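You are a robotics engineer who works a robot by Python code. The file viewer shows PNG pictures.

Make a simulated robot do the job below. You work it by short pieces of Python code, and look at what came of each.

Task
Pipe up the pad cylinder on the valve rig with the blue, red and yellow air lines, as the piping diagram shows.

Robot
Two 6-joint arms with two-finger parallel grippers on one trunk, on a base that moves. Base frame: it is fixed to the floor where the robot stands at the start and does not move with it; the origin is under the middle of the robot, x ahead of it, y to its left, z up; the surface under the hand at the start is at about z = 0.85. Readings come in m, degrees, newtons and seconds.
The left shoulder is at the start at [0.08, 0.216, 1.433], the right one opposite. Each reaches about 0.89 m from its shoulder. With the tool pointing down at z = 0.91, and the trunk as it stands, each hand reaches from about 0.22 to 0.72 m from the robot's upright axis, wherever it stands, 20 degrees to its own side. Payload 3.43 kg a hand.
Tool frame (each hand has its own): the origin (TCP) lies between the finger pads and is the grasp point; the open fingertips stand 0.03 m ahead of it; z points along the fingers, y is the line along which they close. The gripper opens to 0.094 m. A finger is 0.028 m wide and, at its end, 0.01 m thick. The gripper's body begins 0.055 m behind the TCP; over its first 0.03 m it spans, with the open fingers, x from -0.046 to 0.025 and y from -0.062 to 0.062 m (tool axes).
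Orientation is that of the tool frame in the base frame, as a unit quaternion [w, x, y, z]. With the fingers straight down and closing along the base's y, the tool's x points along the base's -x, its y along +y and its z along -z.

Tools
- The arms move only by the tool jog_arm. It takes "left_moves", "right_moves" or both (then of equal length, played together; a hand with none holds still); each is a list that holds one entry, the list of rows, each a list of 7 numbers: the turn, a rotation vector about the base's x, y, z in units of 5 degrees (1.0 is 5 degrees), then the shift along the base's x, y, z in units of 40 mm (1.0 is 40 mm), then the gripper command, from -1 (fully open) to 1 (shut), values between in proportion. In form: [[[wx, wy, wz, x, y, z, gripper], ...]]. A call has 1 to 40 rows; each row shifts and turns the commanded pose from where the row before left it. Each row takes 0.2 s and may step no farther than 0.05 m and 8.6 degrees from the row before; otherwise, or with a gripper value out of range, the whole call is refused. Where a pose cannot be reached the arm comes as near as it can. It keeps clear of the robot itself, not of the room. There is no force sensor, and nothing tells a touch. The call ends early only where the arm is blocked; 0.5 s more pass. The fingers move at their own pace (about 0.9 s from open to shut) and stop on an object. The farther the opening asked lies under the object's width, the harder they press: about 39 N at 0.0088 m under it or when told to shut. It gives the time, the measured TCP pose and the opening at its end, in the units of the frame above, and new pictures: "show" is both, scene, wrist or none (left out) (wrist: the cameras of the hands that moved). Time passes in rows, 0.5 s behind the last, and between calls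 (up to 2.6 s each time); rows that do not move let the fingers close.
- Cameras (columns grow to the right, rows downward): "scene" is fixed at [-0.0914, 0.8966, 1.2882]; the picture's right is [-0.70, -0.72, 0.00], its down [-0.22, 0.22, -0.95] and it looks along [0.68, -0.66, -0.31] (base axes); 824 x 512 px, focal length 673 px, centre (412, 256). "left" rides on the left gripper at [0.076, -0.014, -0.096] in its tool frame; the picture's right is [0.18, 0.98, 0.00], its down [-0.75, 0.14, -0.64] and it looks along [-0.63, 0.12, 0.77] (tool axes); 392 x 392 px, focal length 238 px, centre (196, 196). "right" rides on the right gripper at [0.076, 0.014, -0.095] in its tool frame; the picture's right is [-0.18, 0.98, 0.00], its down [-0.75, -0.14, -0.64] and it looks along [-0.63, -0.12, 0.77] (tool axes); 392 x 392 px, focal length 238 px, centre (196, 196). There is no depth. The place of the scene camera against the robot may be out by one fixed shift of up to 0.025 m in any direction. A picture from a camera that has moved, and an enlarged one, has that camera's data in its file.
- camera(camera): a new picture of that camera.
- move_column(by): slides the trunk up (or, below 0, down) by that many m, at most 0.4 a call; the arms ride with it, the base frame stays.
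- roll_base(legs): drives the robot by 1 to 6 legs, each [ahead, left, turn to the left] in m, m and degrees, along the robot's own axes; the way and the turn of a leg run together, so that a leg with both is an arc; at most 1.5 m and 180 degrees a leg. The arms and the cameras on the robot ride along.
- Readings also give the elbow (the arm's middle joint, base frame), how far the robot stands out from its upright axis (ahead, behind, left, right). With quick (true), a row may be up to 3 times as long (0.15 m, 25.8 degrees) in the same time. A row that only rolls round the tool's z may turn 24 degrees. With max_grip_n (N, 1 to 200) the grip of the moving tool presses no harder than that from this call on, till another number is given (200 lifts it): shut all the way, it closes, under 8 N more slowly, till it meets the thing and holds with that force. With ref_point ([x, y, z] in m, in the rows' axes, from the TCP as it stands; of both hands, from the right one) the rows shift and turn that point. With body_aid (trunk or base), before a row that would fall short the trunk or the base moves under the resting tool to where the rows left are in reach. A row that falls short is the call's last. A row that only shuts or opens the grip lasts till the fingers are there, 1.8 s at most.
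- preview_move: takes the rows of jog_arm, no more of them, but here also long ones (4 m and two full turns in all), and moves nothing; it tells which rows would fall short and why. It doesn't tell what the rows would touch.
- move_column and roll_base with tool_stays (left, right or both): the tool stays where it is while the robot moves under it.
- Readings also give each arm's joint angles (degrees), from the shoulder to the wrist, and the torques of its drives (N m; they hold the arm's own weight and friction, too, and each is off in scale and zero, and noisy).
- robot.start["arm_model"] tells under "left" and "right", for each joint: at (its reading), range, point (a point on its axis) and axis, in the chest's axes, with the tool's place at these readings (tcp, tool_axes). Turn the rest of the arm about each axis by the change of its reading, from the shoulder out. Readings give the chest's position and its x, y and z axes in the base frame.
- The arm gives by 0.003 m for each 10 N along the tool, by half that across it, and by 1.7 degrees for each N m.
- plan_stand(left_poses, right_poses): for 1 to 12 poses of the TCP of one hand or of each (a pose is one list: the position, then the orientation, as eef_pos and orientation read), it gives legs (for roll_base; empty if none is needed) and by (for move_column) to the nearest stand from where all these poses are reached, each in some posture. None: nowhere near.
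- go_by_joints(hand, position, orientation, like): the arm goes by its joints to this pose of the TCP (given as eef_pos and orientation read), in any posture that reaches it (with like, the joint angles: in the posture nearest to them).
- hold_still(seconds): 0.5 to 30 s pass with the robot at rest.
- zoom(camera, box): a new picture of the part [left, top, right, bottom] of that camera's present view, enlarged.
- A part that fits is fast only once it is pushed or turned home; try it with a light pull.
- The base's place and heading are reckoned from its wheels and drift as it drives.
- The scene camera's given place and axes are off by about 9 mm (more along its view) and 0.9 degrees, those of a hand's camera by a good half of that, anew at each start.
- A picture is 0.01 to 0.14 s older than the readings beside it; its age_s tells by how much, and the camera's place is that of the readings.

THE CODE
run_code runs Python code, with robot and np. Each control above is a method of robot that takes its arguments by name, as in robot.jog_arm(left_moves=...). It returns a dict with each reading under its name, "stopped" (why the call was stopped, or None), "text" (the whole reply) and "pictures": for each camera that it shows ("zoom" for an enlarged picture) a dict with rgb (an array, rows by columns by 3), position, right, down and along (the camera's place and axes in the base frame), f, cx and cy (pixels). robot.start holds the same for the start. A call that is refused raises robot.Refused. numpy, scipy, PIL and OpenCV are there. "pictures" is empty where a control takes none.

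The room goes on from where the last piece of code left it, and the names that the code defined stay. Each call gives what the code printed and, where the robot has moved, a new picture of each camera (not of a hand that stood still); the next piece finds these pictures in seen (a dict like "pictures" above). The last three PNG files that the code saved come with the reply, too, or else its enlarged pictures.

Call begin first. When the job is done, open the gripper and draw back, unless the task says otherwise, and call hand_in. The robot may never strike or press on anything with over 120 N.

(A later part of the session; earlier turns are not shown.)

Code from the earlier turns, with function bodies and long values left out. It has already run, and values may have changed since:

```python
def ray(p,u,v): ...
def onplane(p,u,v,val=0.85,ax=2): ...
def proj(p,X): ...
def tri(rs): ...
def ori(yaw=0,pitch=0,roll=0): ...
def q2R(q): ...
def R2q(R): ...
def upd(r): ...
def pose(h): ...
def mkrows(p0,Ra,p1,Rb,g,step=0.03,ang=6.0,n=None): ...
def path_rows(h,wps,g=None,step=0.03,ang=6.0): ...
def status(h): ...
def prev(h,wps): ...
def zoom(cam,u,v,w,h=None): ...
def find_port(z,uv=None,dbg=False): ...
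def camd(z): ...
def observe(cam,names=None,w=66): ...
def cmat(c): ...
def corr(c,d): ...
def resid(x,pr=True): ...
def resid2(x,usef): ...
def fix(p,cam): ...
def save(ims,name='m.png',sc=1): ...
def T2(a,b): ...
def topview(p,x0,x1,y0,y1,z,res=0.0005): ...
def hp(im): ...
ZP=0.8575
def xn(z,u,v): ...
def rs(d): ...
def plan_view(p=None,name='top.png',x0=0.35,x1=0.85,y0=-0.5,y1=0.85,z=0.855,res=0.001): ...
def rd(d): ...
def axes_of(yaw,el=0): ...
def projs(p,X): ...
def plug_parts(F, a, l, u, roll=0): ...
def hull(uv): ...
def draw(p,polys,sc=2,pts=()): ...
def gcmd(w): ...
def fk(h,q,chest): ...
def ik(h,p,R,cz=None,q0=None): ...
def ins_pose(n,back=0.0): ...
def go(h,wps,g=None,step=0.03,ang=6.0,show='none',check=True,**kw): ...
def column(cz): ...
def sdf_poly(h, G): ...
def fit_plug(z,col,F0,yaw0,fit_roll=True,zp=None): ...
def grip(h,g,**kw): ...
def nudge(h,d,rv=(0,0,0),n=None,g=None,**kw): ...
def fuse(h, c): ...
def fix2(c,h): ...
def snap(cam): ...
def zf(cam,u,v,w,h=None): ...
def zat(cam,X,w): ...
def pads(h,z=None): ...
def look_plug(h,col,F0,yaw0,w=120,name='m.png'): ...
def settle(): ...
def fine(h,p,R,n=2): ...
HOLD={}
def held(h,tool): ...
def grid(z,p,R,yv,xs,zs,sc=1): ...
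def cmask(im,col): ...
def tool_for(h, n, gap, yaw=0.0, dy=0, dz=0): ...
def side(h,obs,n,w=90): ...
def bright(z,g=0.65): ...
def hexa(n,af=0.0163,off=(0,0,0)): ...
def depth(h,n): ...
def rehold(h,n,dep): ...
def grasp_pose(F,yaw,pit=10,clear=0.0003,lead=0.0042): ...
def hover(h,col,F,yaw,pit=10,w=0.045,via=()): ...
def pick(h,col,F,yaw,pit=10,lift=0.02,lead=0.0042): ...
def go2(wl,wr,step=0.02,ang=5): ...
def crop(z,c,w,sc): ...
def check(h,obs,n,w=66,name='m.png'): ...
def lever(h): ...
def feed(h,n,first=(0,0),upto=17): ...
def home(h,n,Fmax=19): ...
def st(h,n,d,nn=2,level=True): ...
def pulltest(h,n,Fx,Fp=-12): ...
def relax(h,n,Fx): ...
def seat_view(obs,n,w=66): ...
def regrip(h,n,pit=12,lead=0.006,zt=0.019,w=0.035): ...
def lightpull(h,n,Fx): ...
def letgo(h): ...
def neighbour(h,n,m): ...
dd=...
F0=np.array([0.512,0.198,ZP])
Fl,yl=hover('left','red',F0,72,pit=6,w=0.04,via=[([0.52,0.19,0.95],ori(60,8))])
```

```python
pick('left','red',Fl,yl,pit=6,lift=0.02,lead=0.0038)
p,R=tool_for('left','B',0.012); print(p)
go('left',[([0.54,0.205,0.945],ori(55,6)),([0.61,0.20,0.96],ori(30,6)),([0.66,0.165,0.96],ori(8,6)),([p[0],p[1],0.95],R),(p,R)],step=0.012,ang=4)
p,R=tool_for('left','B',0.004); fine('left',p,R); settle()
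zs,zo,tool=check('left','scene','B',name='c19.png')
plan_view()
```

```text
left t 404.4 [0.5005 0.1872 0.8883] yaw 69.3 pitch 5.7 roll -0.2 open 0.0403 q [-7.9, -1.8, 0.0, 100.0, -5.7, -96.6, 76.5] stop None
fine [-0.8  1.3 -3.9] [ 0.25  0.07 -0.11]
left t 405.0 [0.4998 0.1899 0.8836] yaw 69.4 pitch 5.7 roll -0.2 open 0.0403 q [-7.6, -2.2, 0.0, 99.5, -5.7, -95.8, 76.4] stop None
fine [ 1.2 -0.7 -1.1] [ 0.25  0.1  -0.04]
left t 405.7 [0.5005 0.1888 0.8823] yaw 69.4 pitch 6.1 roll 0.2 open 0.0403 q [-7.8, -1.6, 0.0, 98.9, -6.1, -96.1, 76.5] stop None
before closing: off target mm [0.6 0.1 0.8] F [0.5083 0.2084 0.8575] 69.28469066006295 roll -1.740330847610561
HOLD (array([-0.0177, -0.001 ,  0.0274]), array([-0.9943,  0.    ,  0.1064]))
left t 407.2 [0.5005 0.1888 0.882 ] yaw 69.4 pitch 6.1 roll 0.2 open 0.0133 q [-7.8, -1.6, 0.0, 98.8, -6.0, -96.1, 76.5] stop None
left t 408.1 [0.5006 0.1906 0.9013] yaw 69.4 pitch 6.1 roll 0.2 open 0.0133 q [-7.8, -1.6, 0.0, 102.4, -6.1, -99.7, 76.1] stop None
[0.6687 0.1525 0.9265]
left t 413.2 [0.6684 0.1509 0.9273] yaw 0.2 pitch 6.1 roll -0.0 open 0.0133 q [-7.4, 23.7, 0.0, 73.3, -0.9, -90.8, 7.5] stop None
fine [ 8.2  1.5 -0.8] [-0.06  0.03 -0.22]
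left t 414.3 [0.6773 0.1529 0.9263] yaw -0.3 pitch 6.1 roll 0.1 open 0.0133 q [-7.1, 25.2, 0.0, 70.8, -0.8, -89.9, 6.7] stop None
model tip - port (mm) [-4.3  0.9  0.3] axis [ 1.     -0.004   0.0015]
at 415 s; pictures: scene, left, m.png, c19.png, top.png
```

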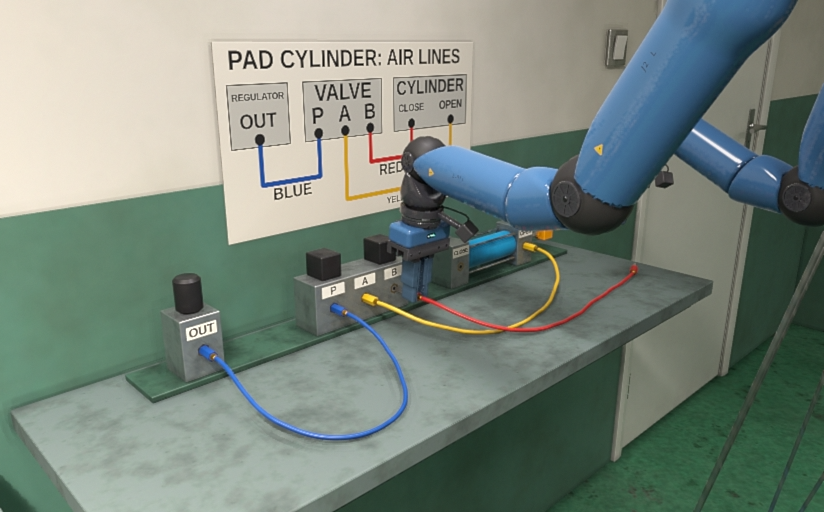

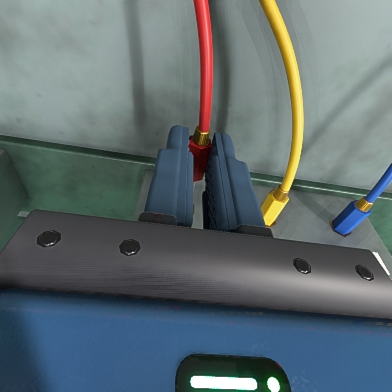

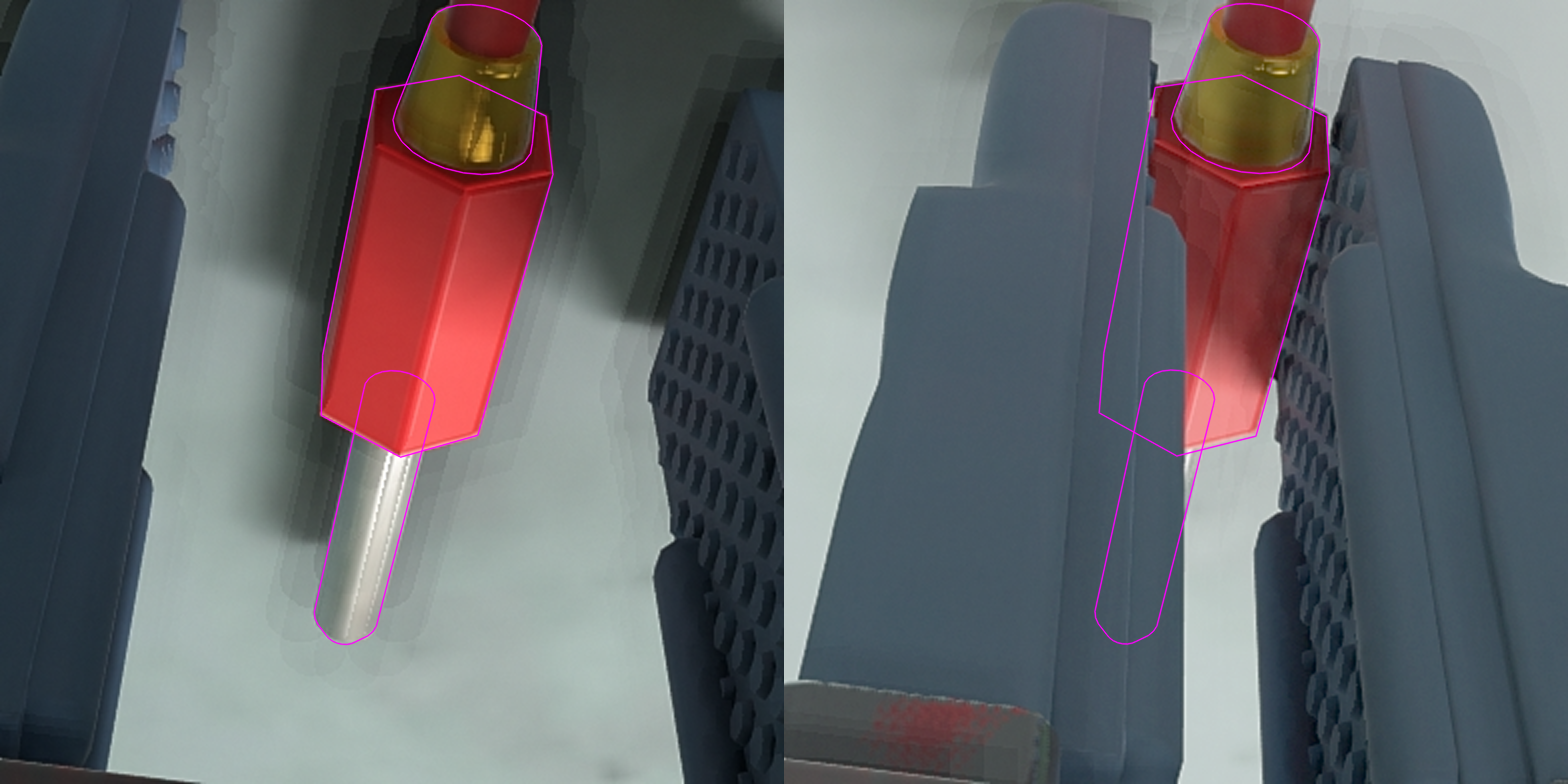

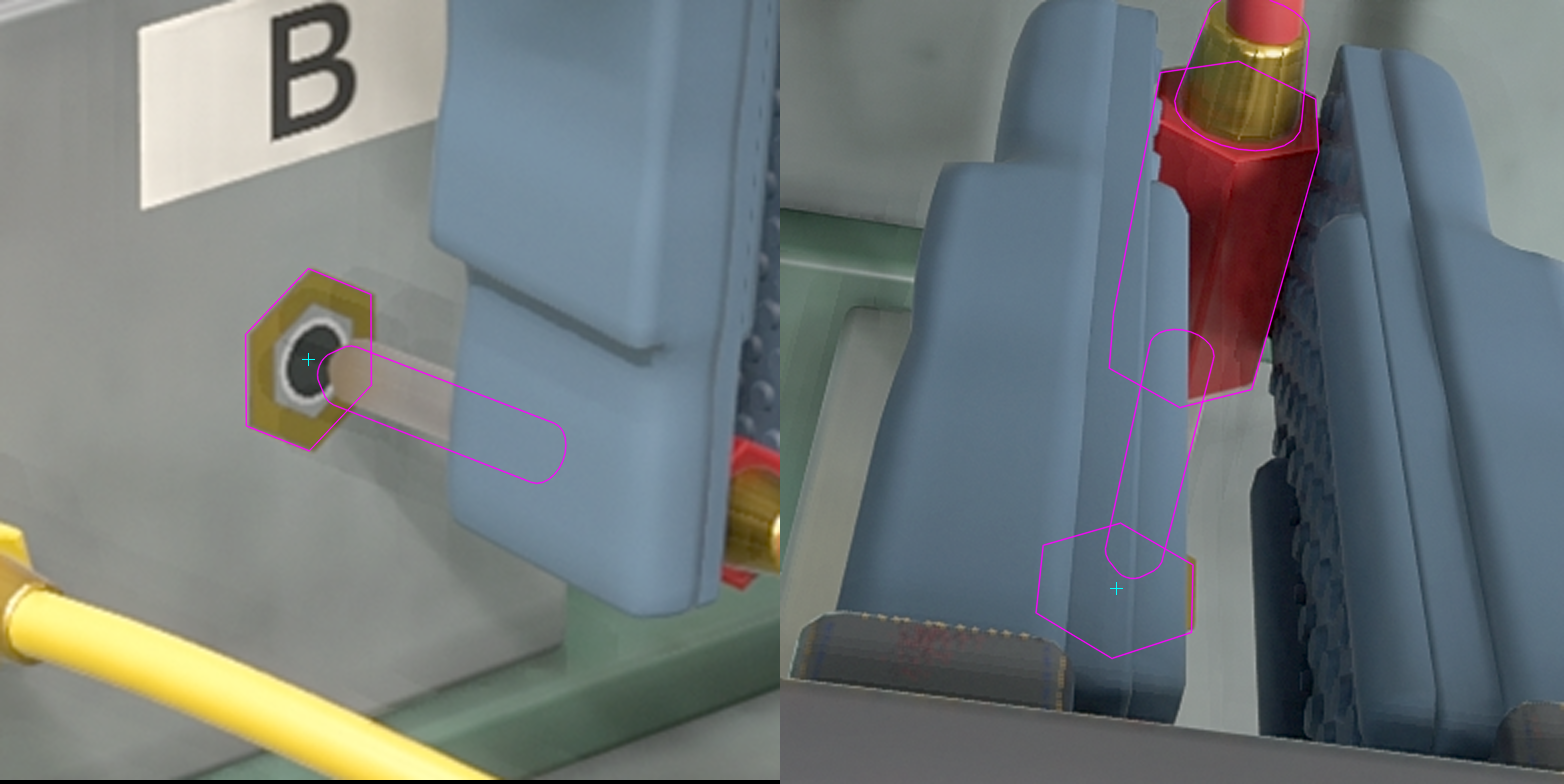

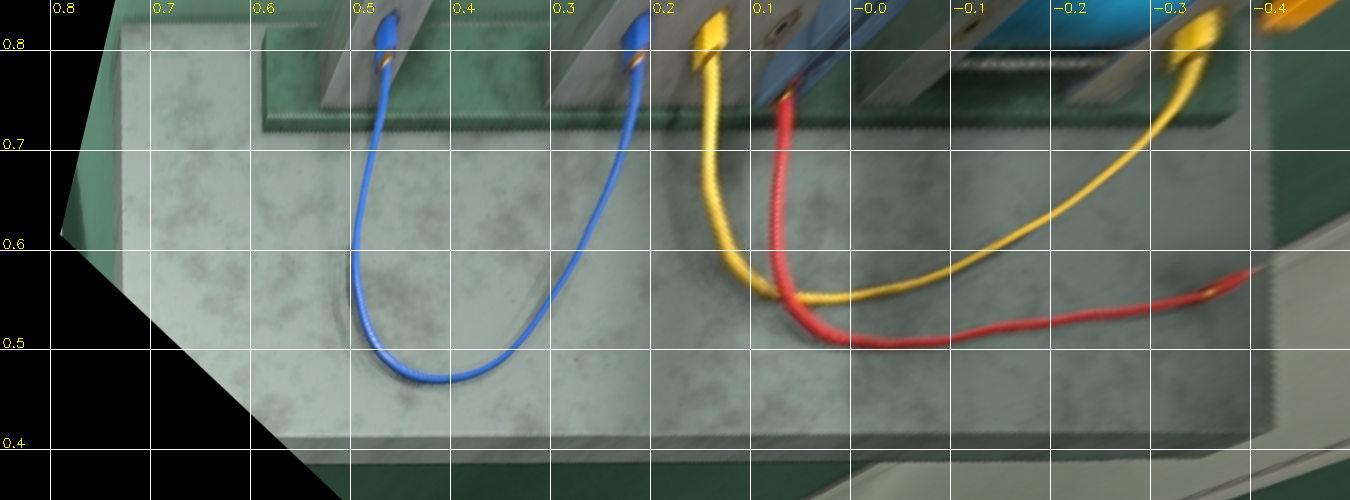

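```python
HOLD['left']=(HOLD['left'][0]+np.array([0.001,0,-0.0008]),HOLD['left'][1])
nudge('left',[0.0015,-0.0004,-0.001],n=2); settle()
zs,zo,tool=check('left','scene','B',name='c20.png')
```

```text
left t 415.4 [0.6782 0.1535 0.9265] yaw -0.2 pitch 6.2 roll 0.1 open 0.0133 q [-7.1, 25.4, 0.0, 70.3, -0.8, -89.6, 6.7] stop None
model tip - port (mm) [-3.4  1.1  0.5] axis [ 1.     -0.0044  0.0007]
at 416 s; pictures: scene, c20.png
```

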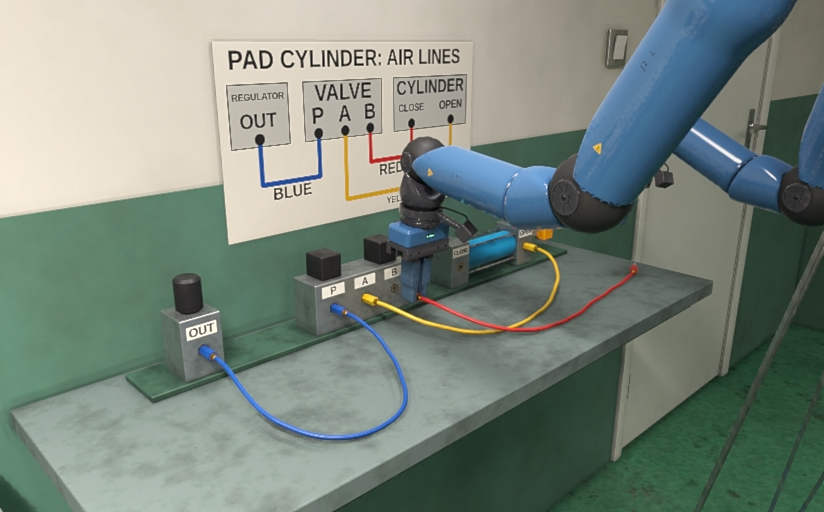

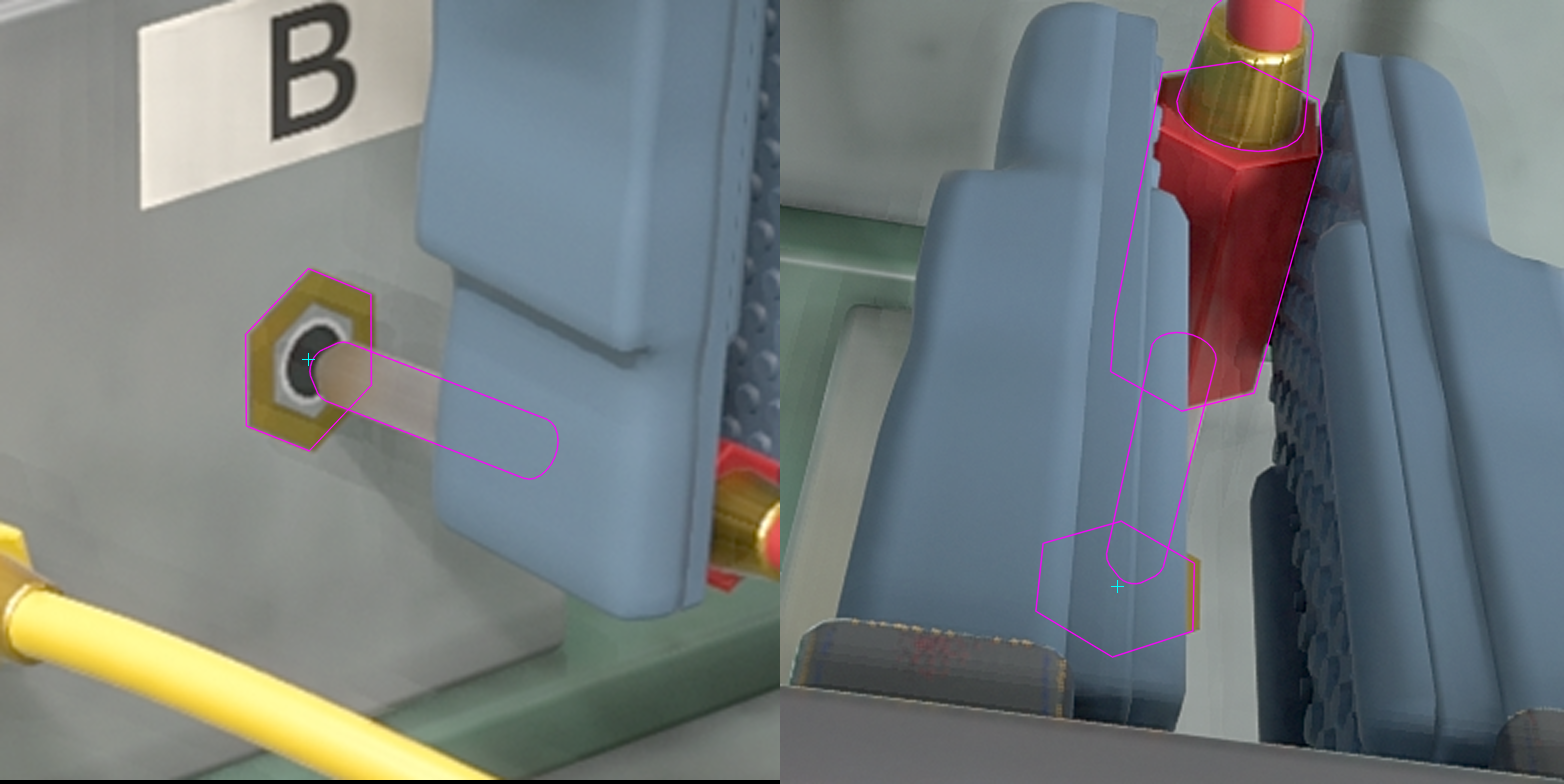

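```python
dd,Fx=feed('left','B',(-0.0002,-0.0003))
if dd[0]>15:
    dd,Fx=home('left','B',18)
    im0,im1=lightpull('left','B',Fx)
    save([im0,im1],'c21.png',1.5)
else: zs,zo,tool=check('left','scene','B',name='c21.png')
```

```text
lever 0.22669668761606285
  step [ 5.  -0.2 -0.3] depth [ 1.9 -0.6 -1.2] el 0.0 tq 13.4 0.03 0.13 F~ 0.2 open 0.0133 None
  step [4. 0. 0.] depth [ 6.1 -0.2  0.4] el 0.1 tq 13.63 -0.06 0.2 F~ 0.5 open 0.0133 None
  step [4. 0. 0.] depth [ 9.  -0.5 -0.2] el -0.2 tq 14.14 -0.31 0.26 F~ 0.7 open 0.0133 None
  step [4. 0. 0.] depth [11.6  0.1 -0.2] el -0.1 tq 15.91 -0.42 0.87 F~ 3.4 open 0.0133 None
  step [4. 0. 0.] depth [16.1 -0.2  0.2] el -0.1 tq 15.48 -0.33 0.75 F~ 2.9 open 0.0133 None
  step [4. 0. 0.] depth [17.8 -0.6  0.5] el -0.3 tq 17.1 -0.52 1.37 F~ 5.6 open 0.0133 None
  step [3. 0. 0.] depth [17.9 -0.1  0.5] el -0.5 tq 18.49 -0.53 2.12 F~ 8.9 open 0.0133 None
  step [3. 0. 0.] depth [23.3 -0.5 -0.6] el -0.2 tq 18.05 -0.61 2.19 F~ 9.2 open 0.0133 None
  step [3. 0. 0.] depth [25.1  0.   0. ] el -0.1 tq 17.94 -0.34 2.05 F~ 8.6 open 0.0133 None
  step [3. 0. 0.] depth [29.2 -0.1 -0.6] el -0.1 tq 18.4 -0.25 2.15 F~ 9.1 open 0.0133 None
  step [3. 0. 0.] depth [29.6 -0.4 -0.2] el -0.1 tq 19.41 -0.36 2.55 F~ 10.8 open 0.0133 None
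  step [3. 0. 0.] depth [29.7 -0.1 -1. ] el -0.5 tq 21.0 -0.39 3.41 F~ 14.6 open 0.0133 None
  step [3. 0. 0.] depth [29.4  0.7 -0.3] el -0.5 tq 23.38 -0.92 4.87 F~ 21.0 open 0.0133 None
  step [-6.  0.  0.] depth [29.8 -0.  -0.9] el -0.1 tq 20.12 -0.47 3.19 F~ 13.7 open 0.0133 None
  step [-6.  0.  0.] depth [29.8  0.1 -0. ] el 0.5 tq 15.85 -0.4 1.04 F~ 4.2 open 0.0133 None
  step [-2.3  0.   0. ] depth [29.9 -0.6 -0. ] el 0.8 tq 13.68 0.01 -0.44 F~ -2.3 open 0.0133 None
  step [-1.5  0.   0. ] depth [29.5 -0.9 -0.5] el 0.4 tq 11.77 0.0 -0.82 F~ -4.0 open 0.0133 None
light pull -4.0 N: depth 29.4 -> 29.5
  step [10.  0.  0.] depth [29.  -0.6  0.4] el -0.6 tq 19.43 -0.5 2.44 F~ 10.3 open 0.0133 None
  step [3. 0. 0.] depth [29.1 -0.5  0.3] el -0.7 tq 20.42 -0.62 3.43 F~ 14.7 open 0.0133 None
  step [3. 0. 0.] depth [29.1 -0.4  0.3] el -0.5 tq 22.83 -0.58 4.79 F~ 20.7 open 0.0133 None
  step [-6.  0.  0.] depth [29.3  0.   0.6] el 0.0 tq 18.86 -0.3 2.96 F~ 12.6 open 0.0133 None
  step [-6.  0.  0.] depth [29.8 -0.1  0.5] el 0.5 tq 15.04 -0.1 0.74 F~ 2.9 open 0.0133 None
  step [-1.6  0.   0. ] depth [29.6 -0.2  0.7] el 0.9 tq 13.75 -0.22 -0.21 F~ -1.3 open 0.0133 None
at 434 s; pictures: scene, left, c21.png
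```

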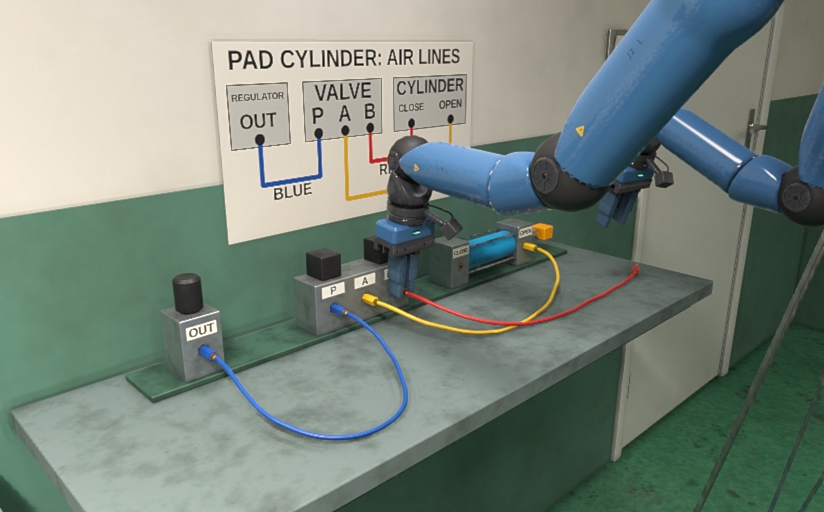

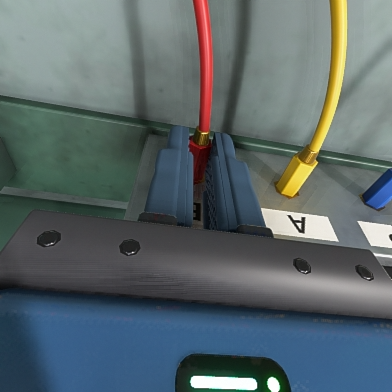

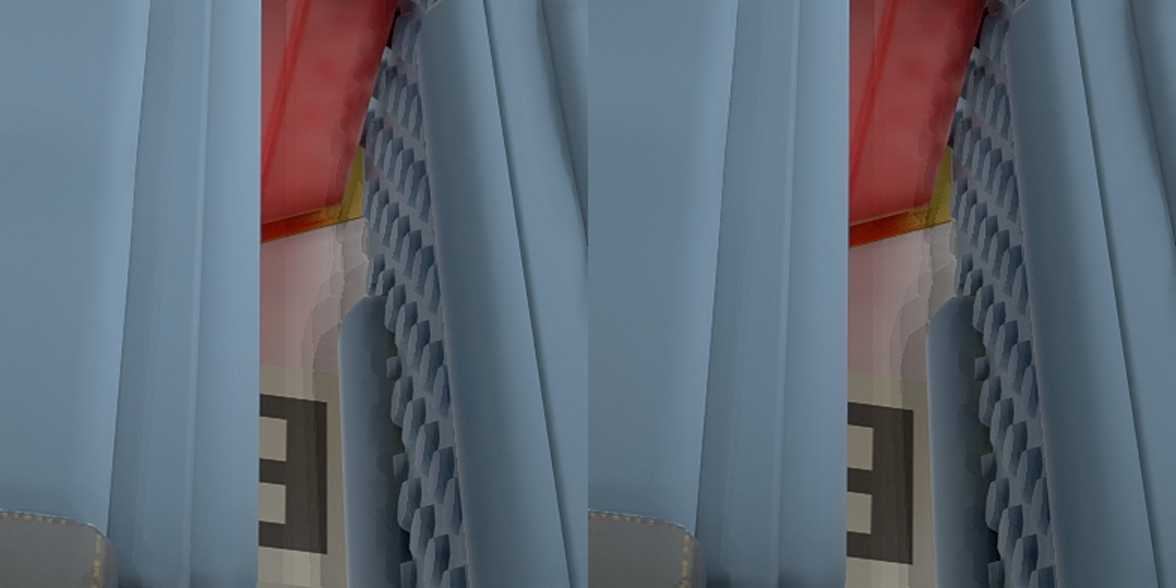

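```python
letgo('left')
save([seat_view('scene','B'),seat_view('left','B')],'c22.png')
go('left',[([0.64,0.30,1.02],ori(0,12)),([0.62,0.50,1.02],ori(0,15))])
sc=snap('scene'); F0=onplane(sc,637,269.5,ZP); print(F0)
p,R=grasp_pose(F0,-65,6)
go('right',[(p+[0,0,0.06],R)],g=gcmd(0.045))
plan_view(snap('right'),'t3.png',x0=0.45,x1=0.7,y0=-0.47,y1=-0.15,res=0.0005,z=ZP)
```

```text
left t 435.1 [0.711  0.1525 0.925 ] yaw -0.1 pitch 7.0 roll -0.1 open 0.0355 q [-6.6, 31.2, 0.0, 60.5, -0.7, -84.8, 6.4] stop None
left t 436.2 [0.7044 0.154  0.9444] yaw -0.1 pitch 7.0 roll -0.1 open 0.0355 q [-6.8, 29.6, 0.0, 66.7, -0.7, -89.4, 6.5] stop None
left t 437.3 [0.6741 0.1512 0.9888] yaw -0.1 pitch 7.0 roll -0.1 open 0.0355 q [-7.3, 25.2, 0.0, 82.0, -0.8, -100.2, 6.8] stop None
left t 440.5 [0.6225 0.5043 1.0203] yaw -0.2 pitch 14.9 roll 0.0 open 0.0355 q [34.7, 26.9, 0.0, 84.1, 8.6, -98.5, -32.6] stop None
[ 0.5564 -0.3698  0.8575]
right t 443.0 [ 0.546  -0.351   0.9414] yaw -65.2 pitch 6.1 roll -0.0 open 0.0454 q [16.6, 8.0, 0.0, 98.1, -4.7, -102.1, 47.5] stop None
at 443 s; pictures: scene, right, left, c22.png, t3.png
```

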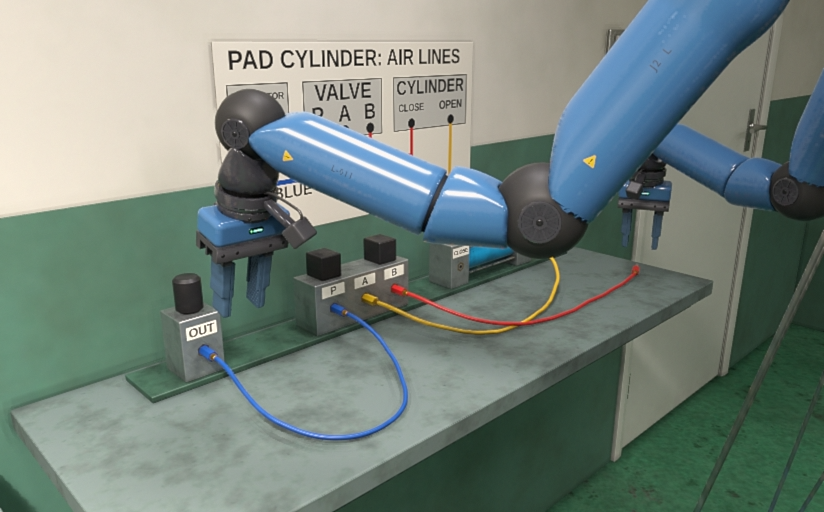

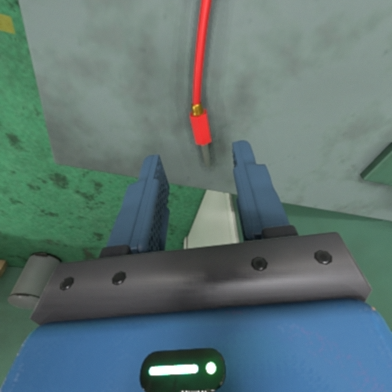

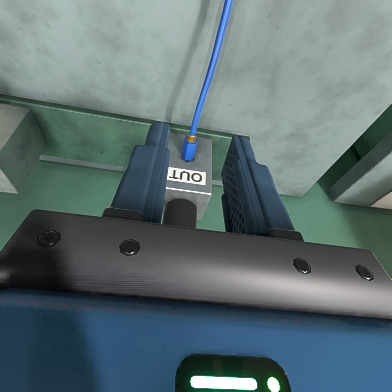

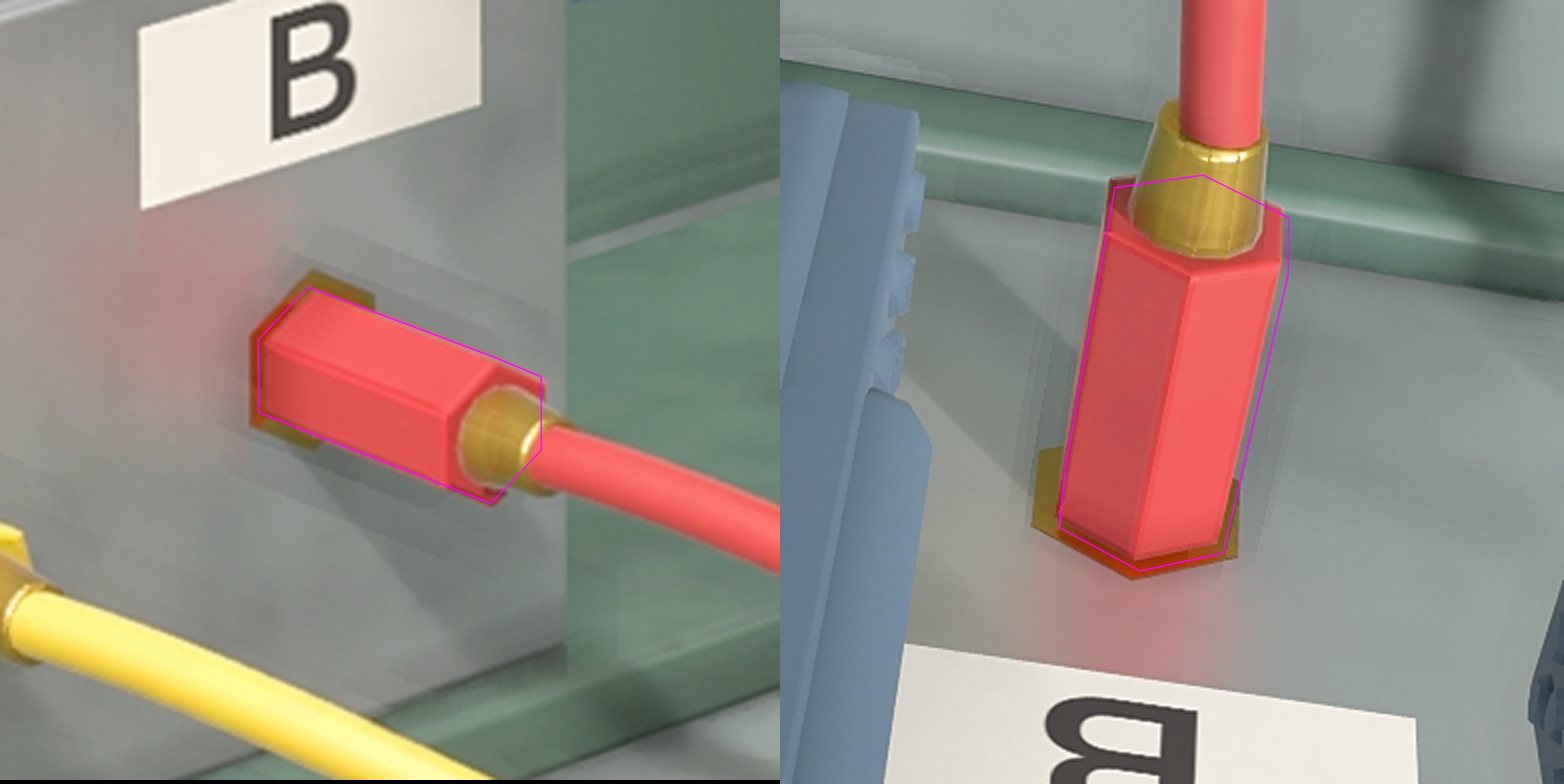

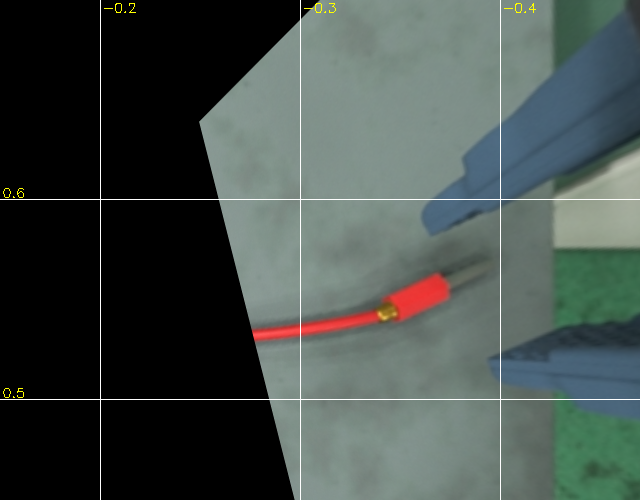

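```python
Fr,yr=look_plug('right','red',np.array([0.556,-0.371,ZP]),-64,name='h2.png')
Fr,yr=hover('right','red',Fr,yr,pit=6)
pick('right','red',Fr,yr,pit=6,lift=0.02,lead=0.0042)
```

```text
plug [ 0.5567 -0.3693  0.8575] -64.5 5.4
right t 444.2 [ 0.5481 -0.3493  0.9161] yaw -64.4 pitch 6.0 roll -0.1 open 0.0454 q [16.5, 7.7, 0.0, 94.0, -4.6, -97.7, 47.2] stop None
plug [ 0.5569 -0.3688  0.8575] -64.6 4.0
right t 445.2 [ 0.5478 -0.3505  0.8884] yaw -64.4 pitch 6.0 roll -0.1 open 0.0454 q [16.5, 7.6, 0.0, 89.0, -4.5, -92.6, 47.5] stop None
fine [ 0.5  0.2 -4. ] [ 0.09 -0.14 -0.15]
right t 446.0 [ 0.5484 -0.3507  0.8848] yaw -64.8 pitch 5.9 roll 0.2 open 0.0454 q [16.7, 7.6, 0.0, 88.4, -4.2, -91.9, 47.8] stop None
fine [ 0.2  0.3 -2.4] [-0.23  0.18  0.11]
right t 446.6 [ 0.5486 -0.3493  0.8839] yaw -64.6 pitch 6.0 roll 0.2 open 0.0454 q [16.6, 7.6, 0.0, 87.9, -4.3, -91.4, 47.9] stop None
before closing: off target mm [-0.2  1.1  1.4] F [ 0.5576 -0.3702  0.8575] -64.58481454455864 roll 4.8912935685815295
HOLD (array([-0.0195, -0.0008,  0.0281]), array([-0.9948,  0.    ,  0.1023]))
right t 448.9 [ 0.5488 -0.349   0.8841] yaw -64.8 pitch 6.1 roll 0.2 open 0.0135 q [16.5, 7.6, 0.0, 87.9, -4.4, -91.3, 48.0] stop None
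right t 449.8 [ 0.5477 -0.3476  0.902 ] yaw -64.8 pitch 5.9 roll 0.2 open 0.0135 q [16.6, 7.5, 0.0, 91.5, -4.3, -95.0, 47.7] stop None
at 450 s; pictures: scene, right, h2.png, hover_right.png, m.png
```

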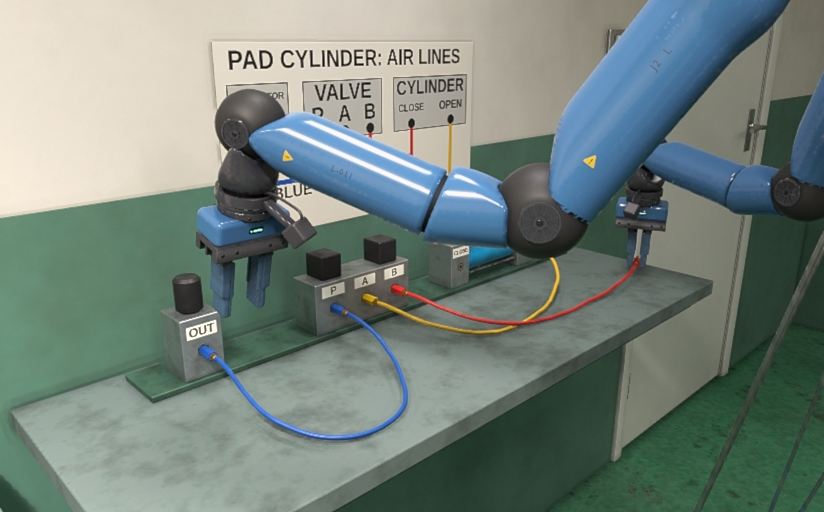

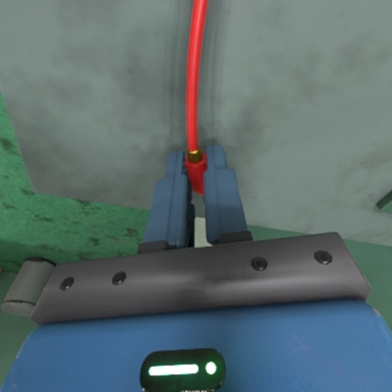

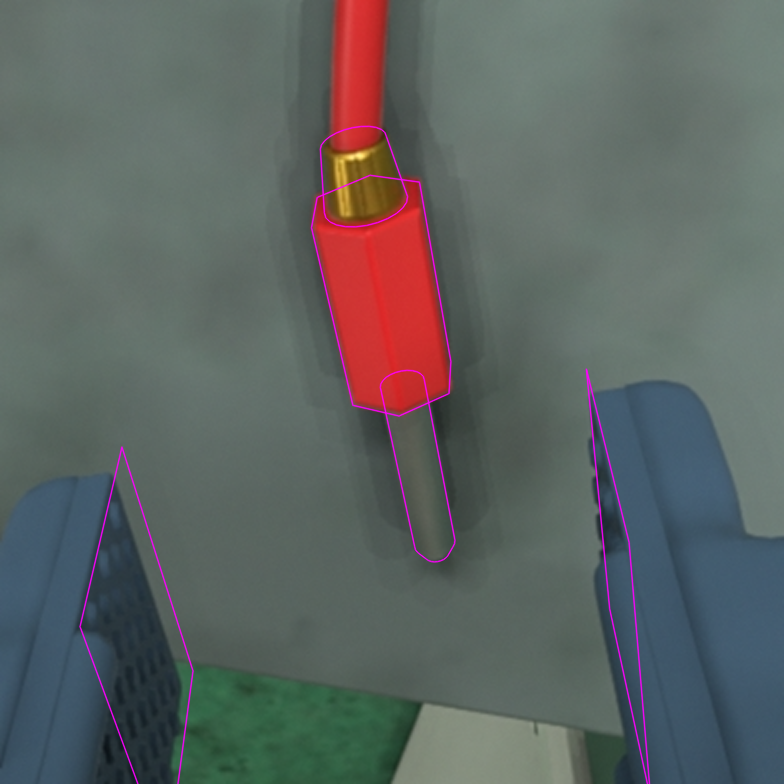

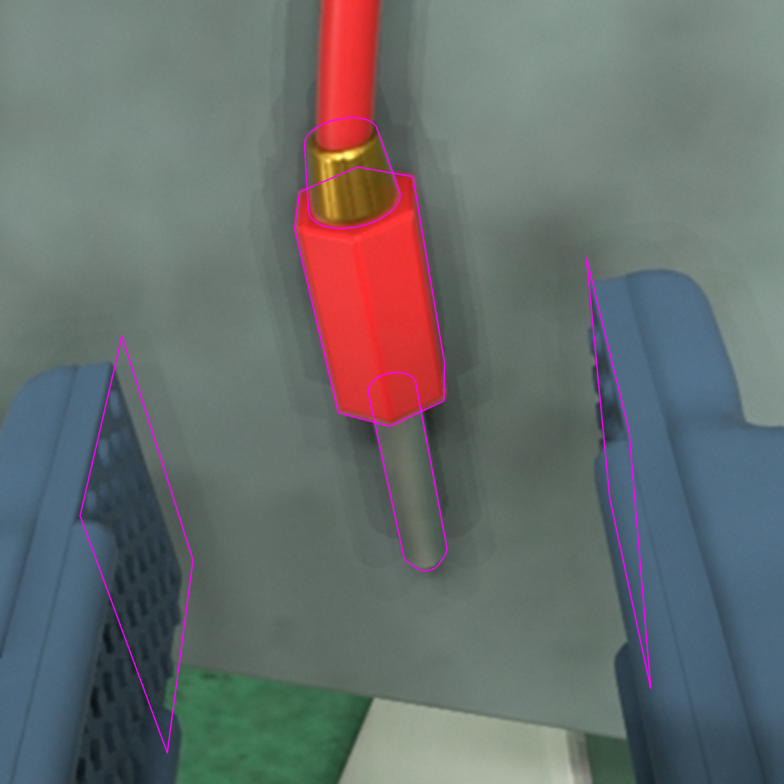

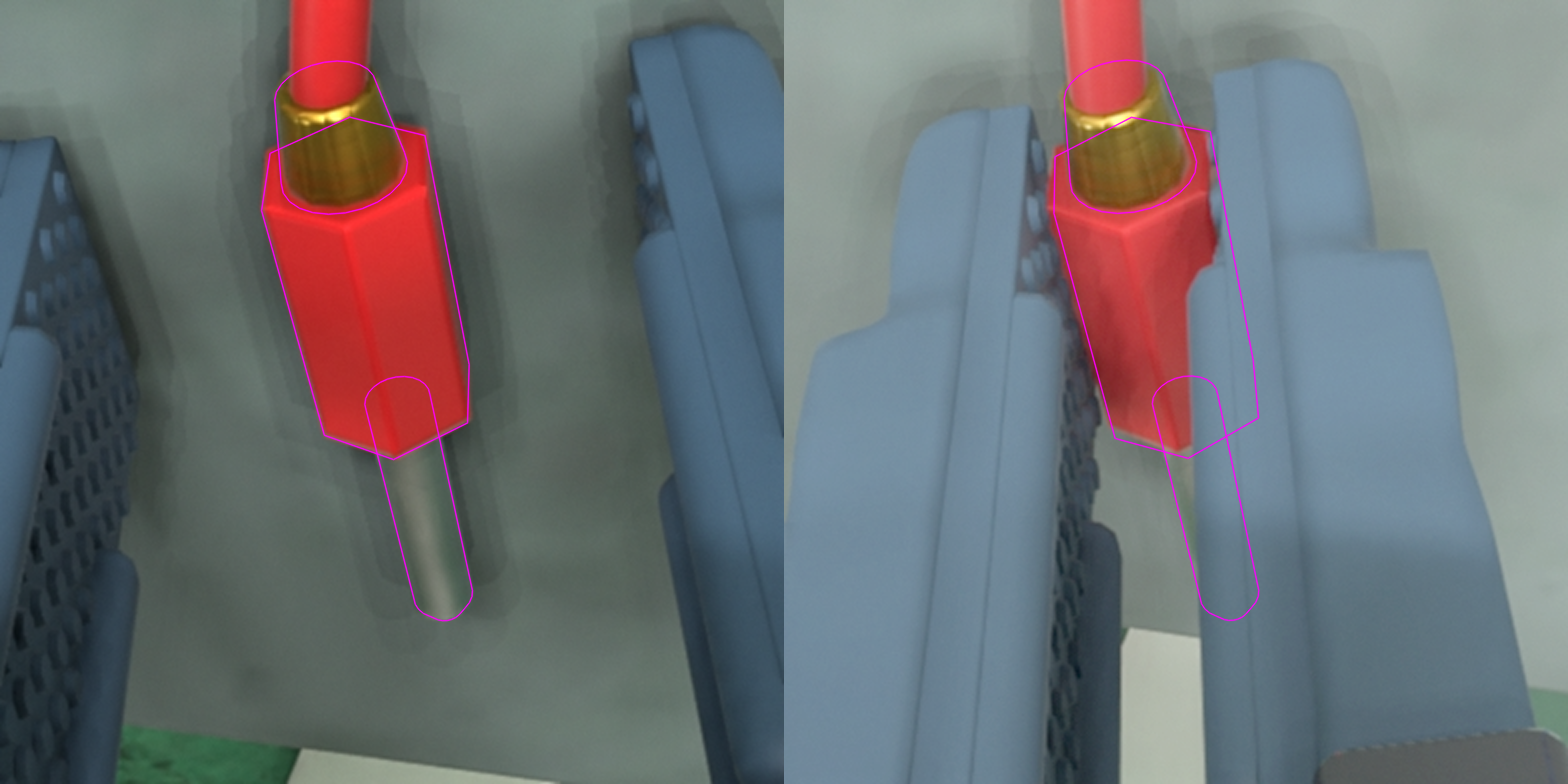

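```python
go('left',[([0.66,0.50,1.08],ori(0,15))])
p,R=tool_for('right','CLOSE',0.012); print(p,ik('right',p,R))
go('right',[([0.565,-0.32,0.95],ori(-58,6)),([0.63,-0.24,0.98],ori(-42,6)),([0.665,-0.13,0.98],ori(-20,6))],step=0.015,ang=4)
go('right',[([p[0],p[1],0.97],R),(p,R)],step=0.012,ang=4)
p,R=tool_for('right','CLOSE',0.004); fine('right',p,R); settle()
zs,zo,tool=check('right','scene','CLOSE',name='c23.png')
plan_view()
```

```text
left t 450.7 [0.6569 0.4985 1.0828] yaw -0.1 pitch 14.8 roll 0.0 open 0.0355 q [31.9, 34.2, 0.0, 83.1, 8.1, -104.4, -29.1] stop None
[ 0.668  -0.0179  0.927 ] (array([-22.,  30.,   0.,  62.,  -2., -87.,  22.]), 0.0, array([ 0.351, -0.136,  1.153]))
right t 455.3 [ 0.665  -0.1328  0.979 ] yaw -19.9 pitch 5.8 roll 0.2 open 0.0134 q [-10.2, 24.8, 0.0, 80.8, -2.8, -100.3, 29.5] stop None
right t 459.1 [ 0.6678 -0.0176  0.9276] yaw 0.1 pitch 6.3 roll -0.1 open 0.0134 q [-21.9, 30.1, 0.0, 63.1, -2.5, -87.3, 21.8] stop None
fine [ 8.3 -0.4 -0.6] [ 0.11  0.46 -0.04]
right t 460.2 [ 0.6786 -0.0174  0.9274] yaw -0.0 pitch 5.7 roll -0.2 open 0.0134 q [-21.4, 32.4, 0.0, 59.2, -2.2, -86.5, 21.4] stop None
model tip - port (mm) [-2.   0.6  0.8] axis [ 1.      0.0008 -0.0045]
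at 461 s; pictures: scene, right, left, c23.png, top.png
```

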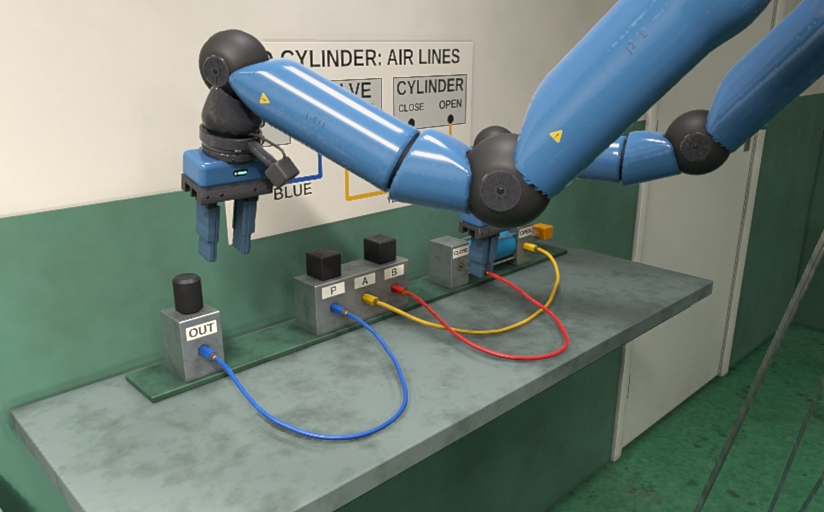

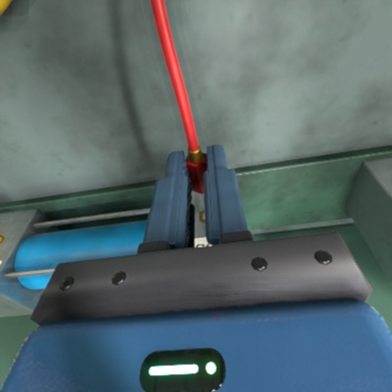

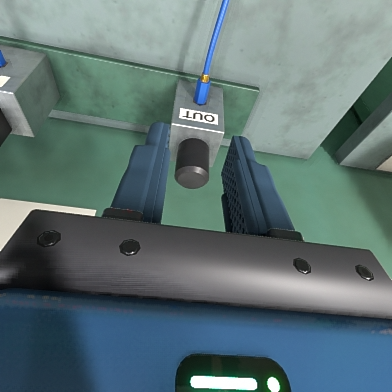

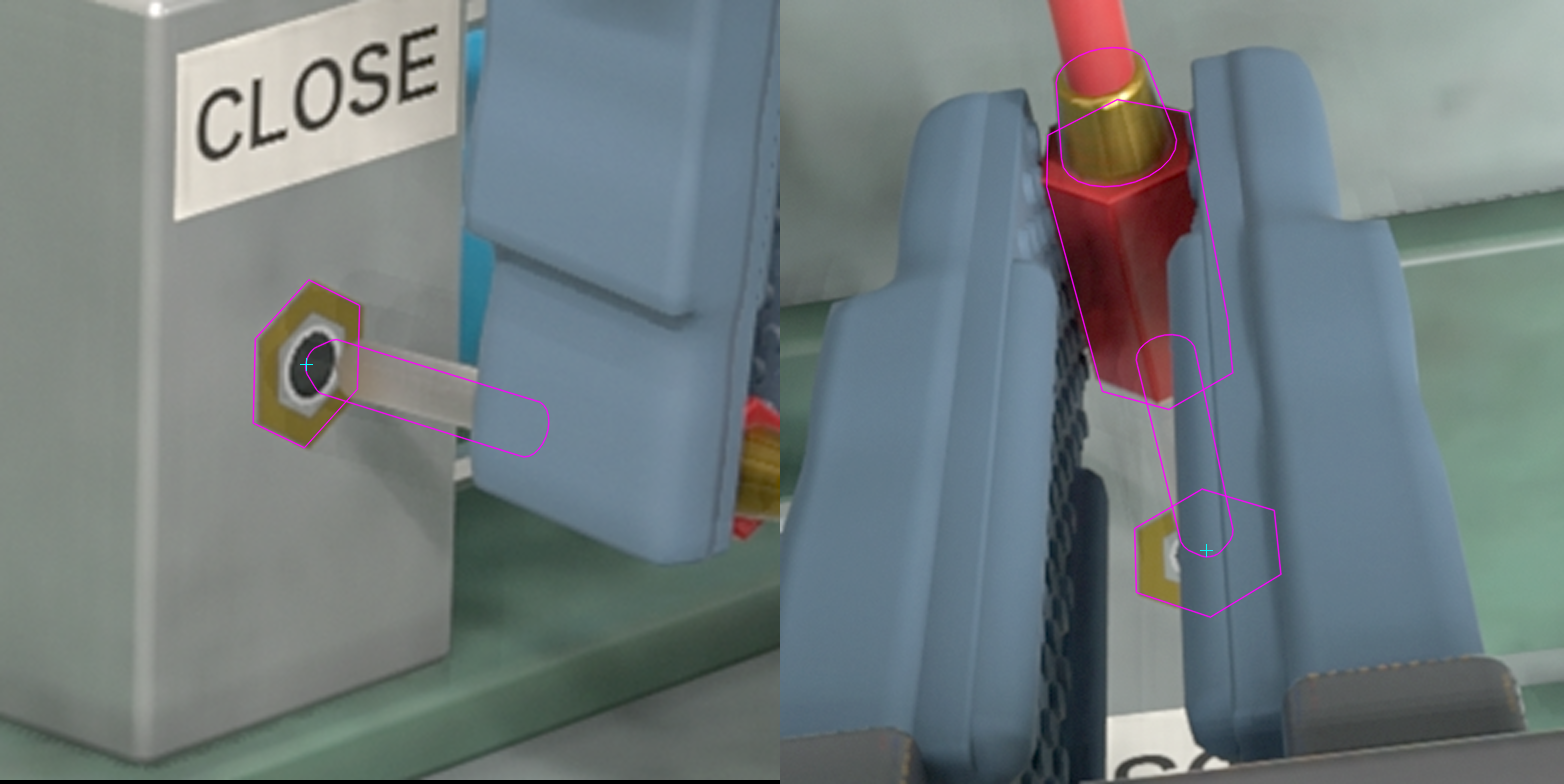

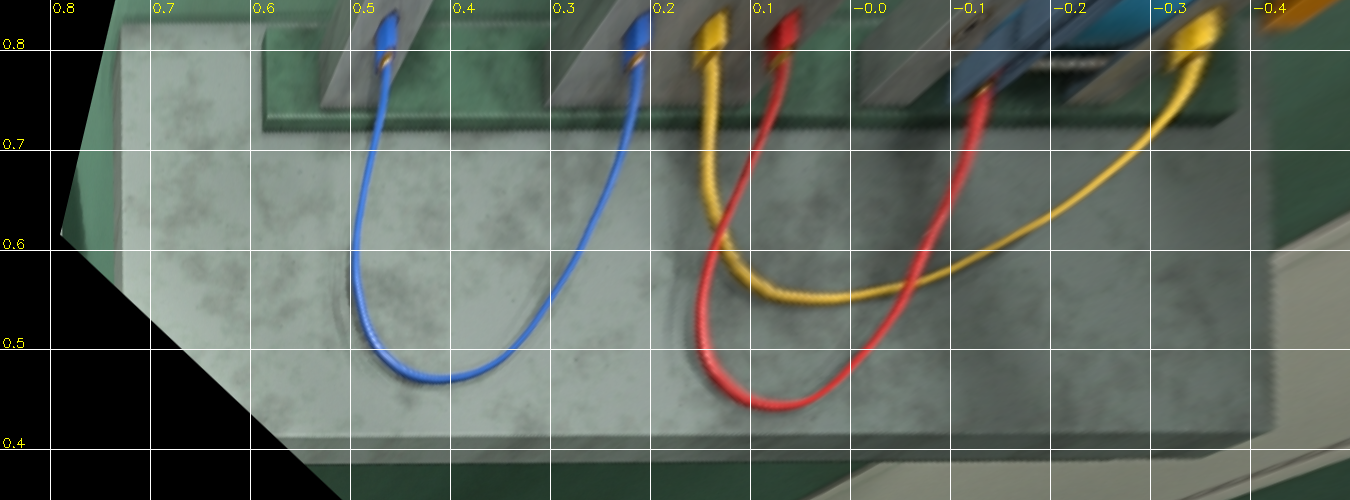

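```python
HOLD['right']=(HOLD['right'][0]+np.array([0.0015,-0.0004,-0.0008]),HOLD['right'][1])
nudge('right',[0.0005,0,-0.0016],n=2); settle()
zs,zo,tool=check('right','scene','CLOSE',name='c24.png')
```

```text
right t 461.4 [ 0.6778 -0.0173  0.9255] yaw -0.0 pitch 5.7 roll -0.2 open 0.0134 q [-21.4, 32.5, 0.0, 58.6, -2.2, -86.0, 21.4] stop None
model tip - port (mm) [-3.7 -0.1 -0.9] axis [ 1.      0.001  -0.0039]
at 462 s; pictures: scene, c24.png
```

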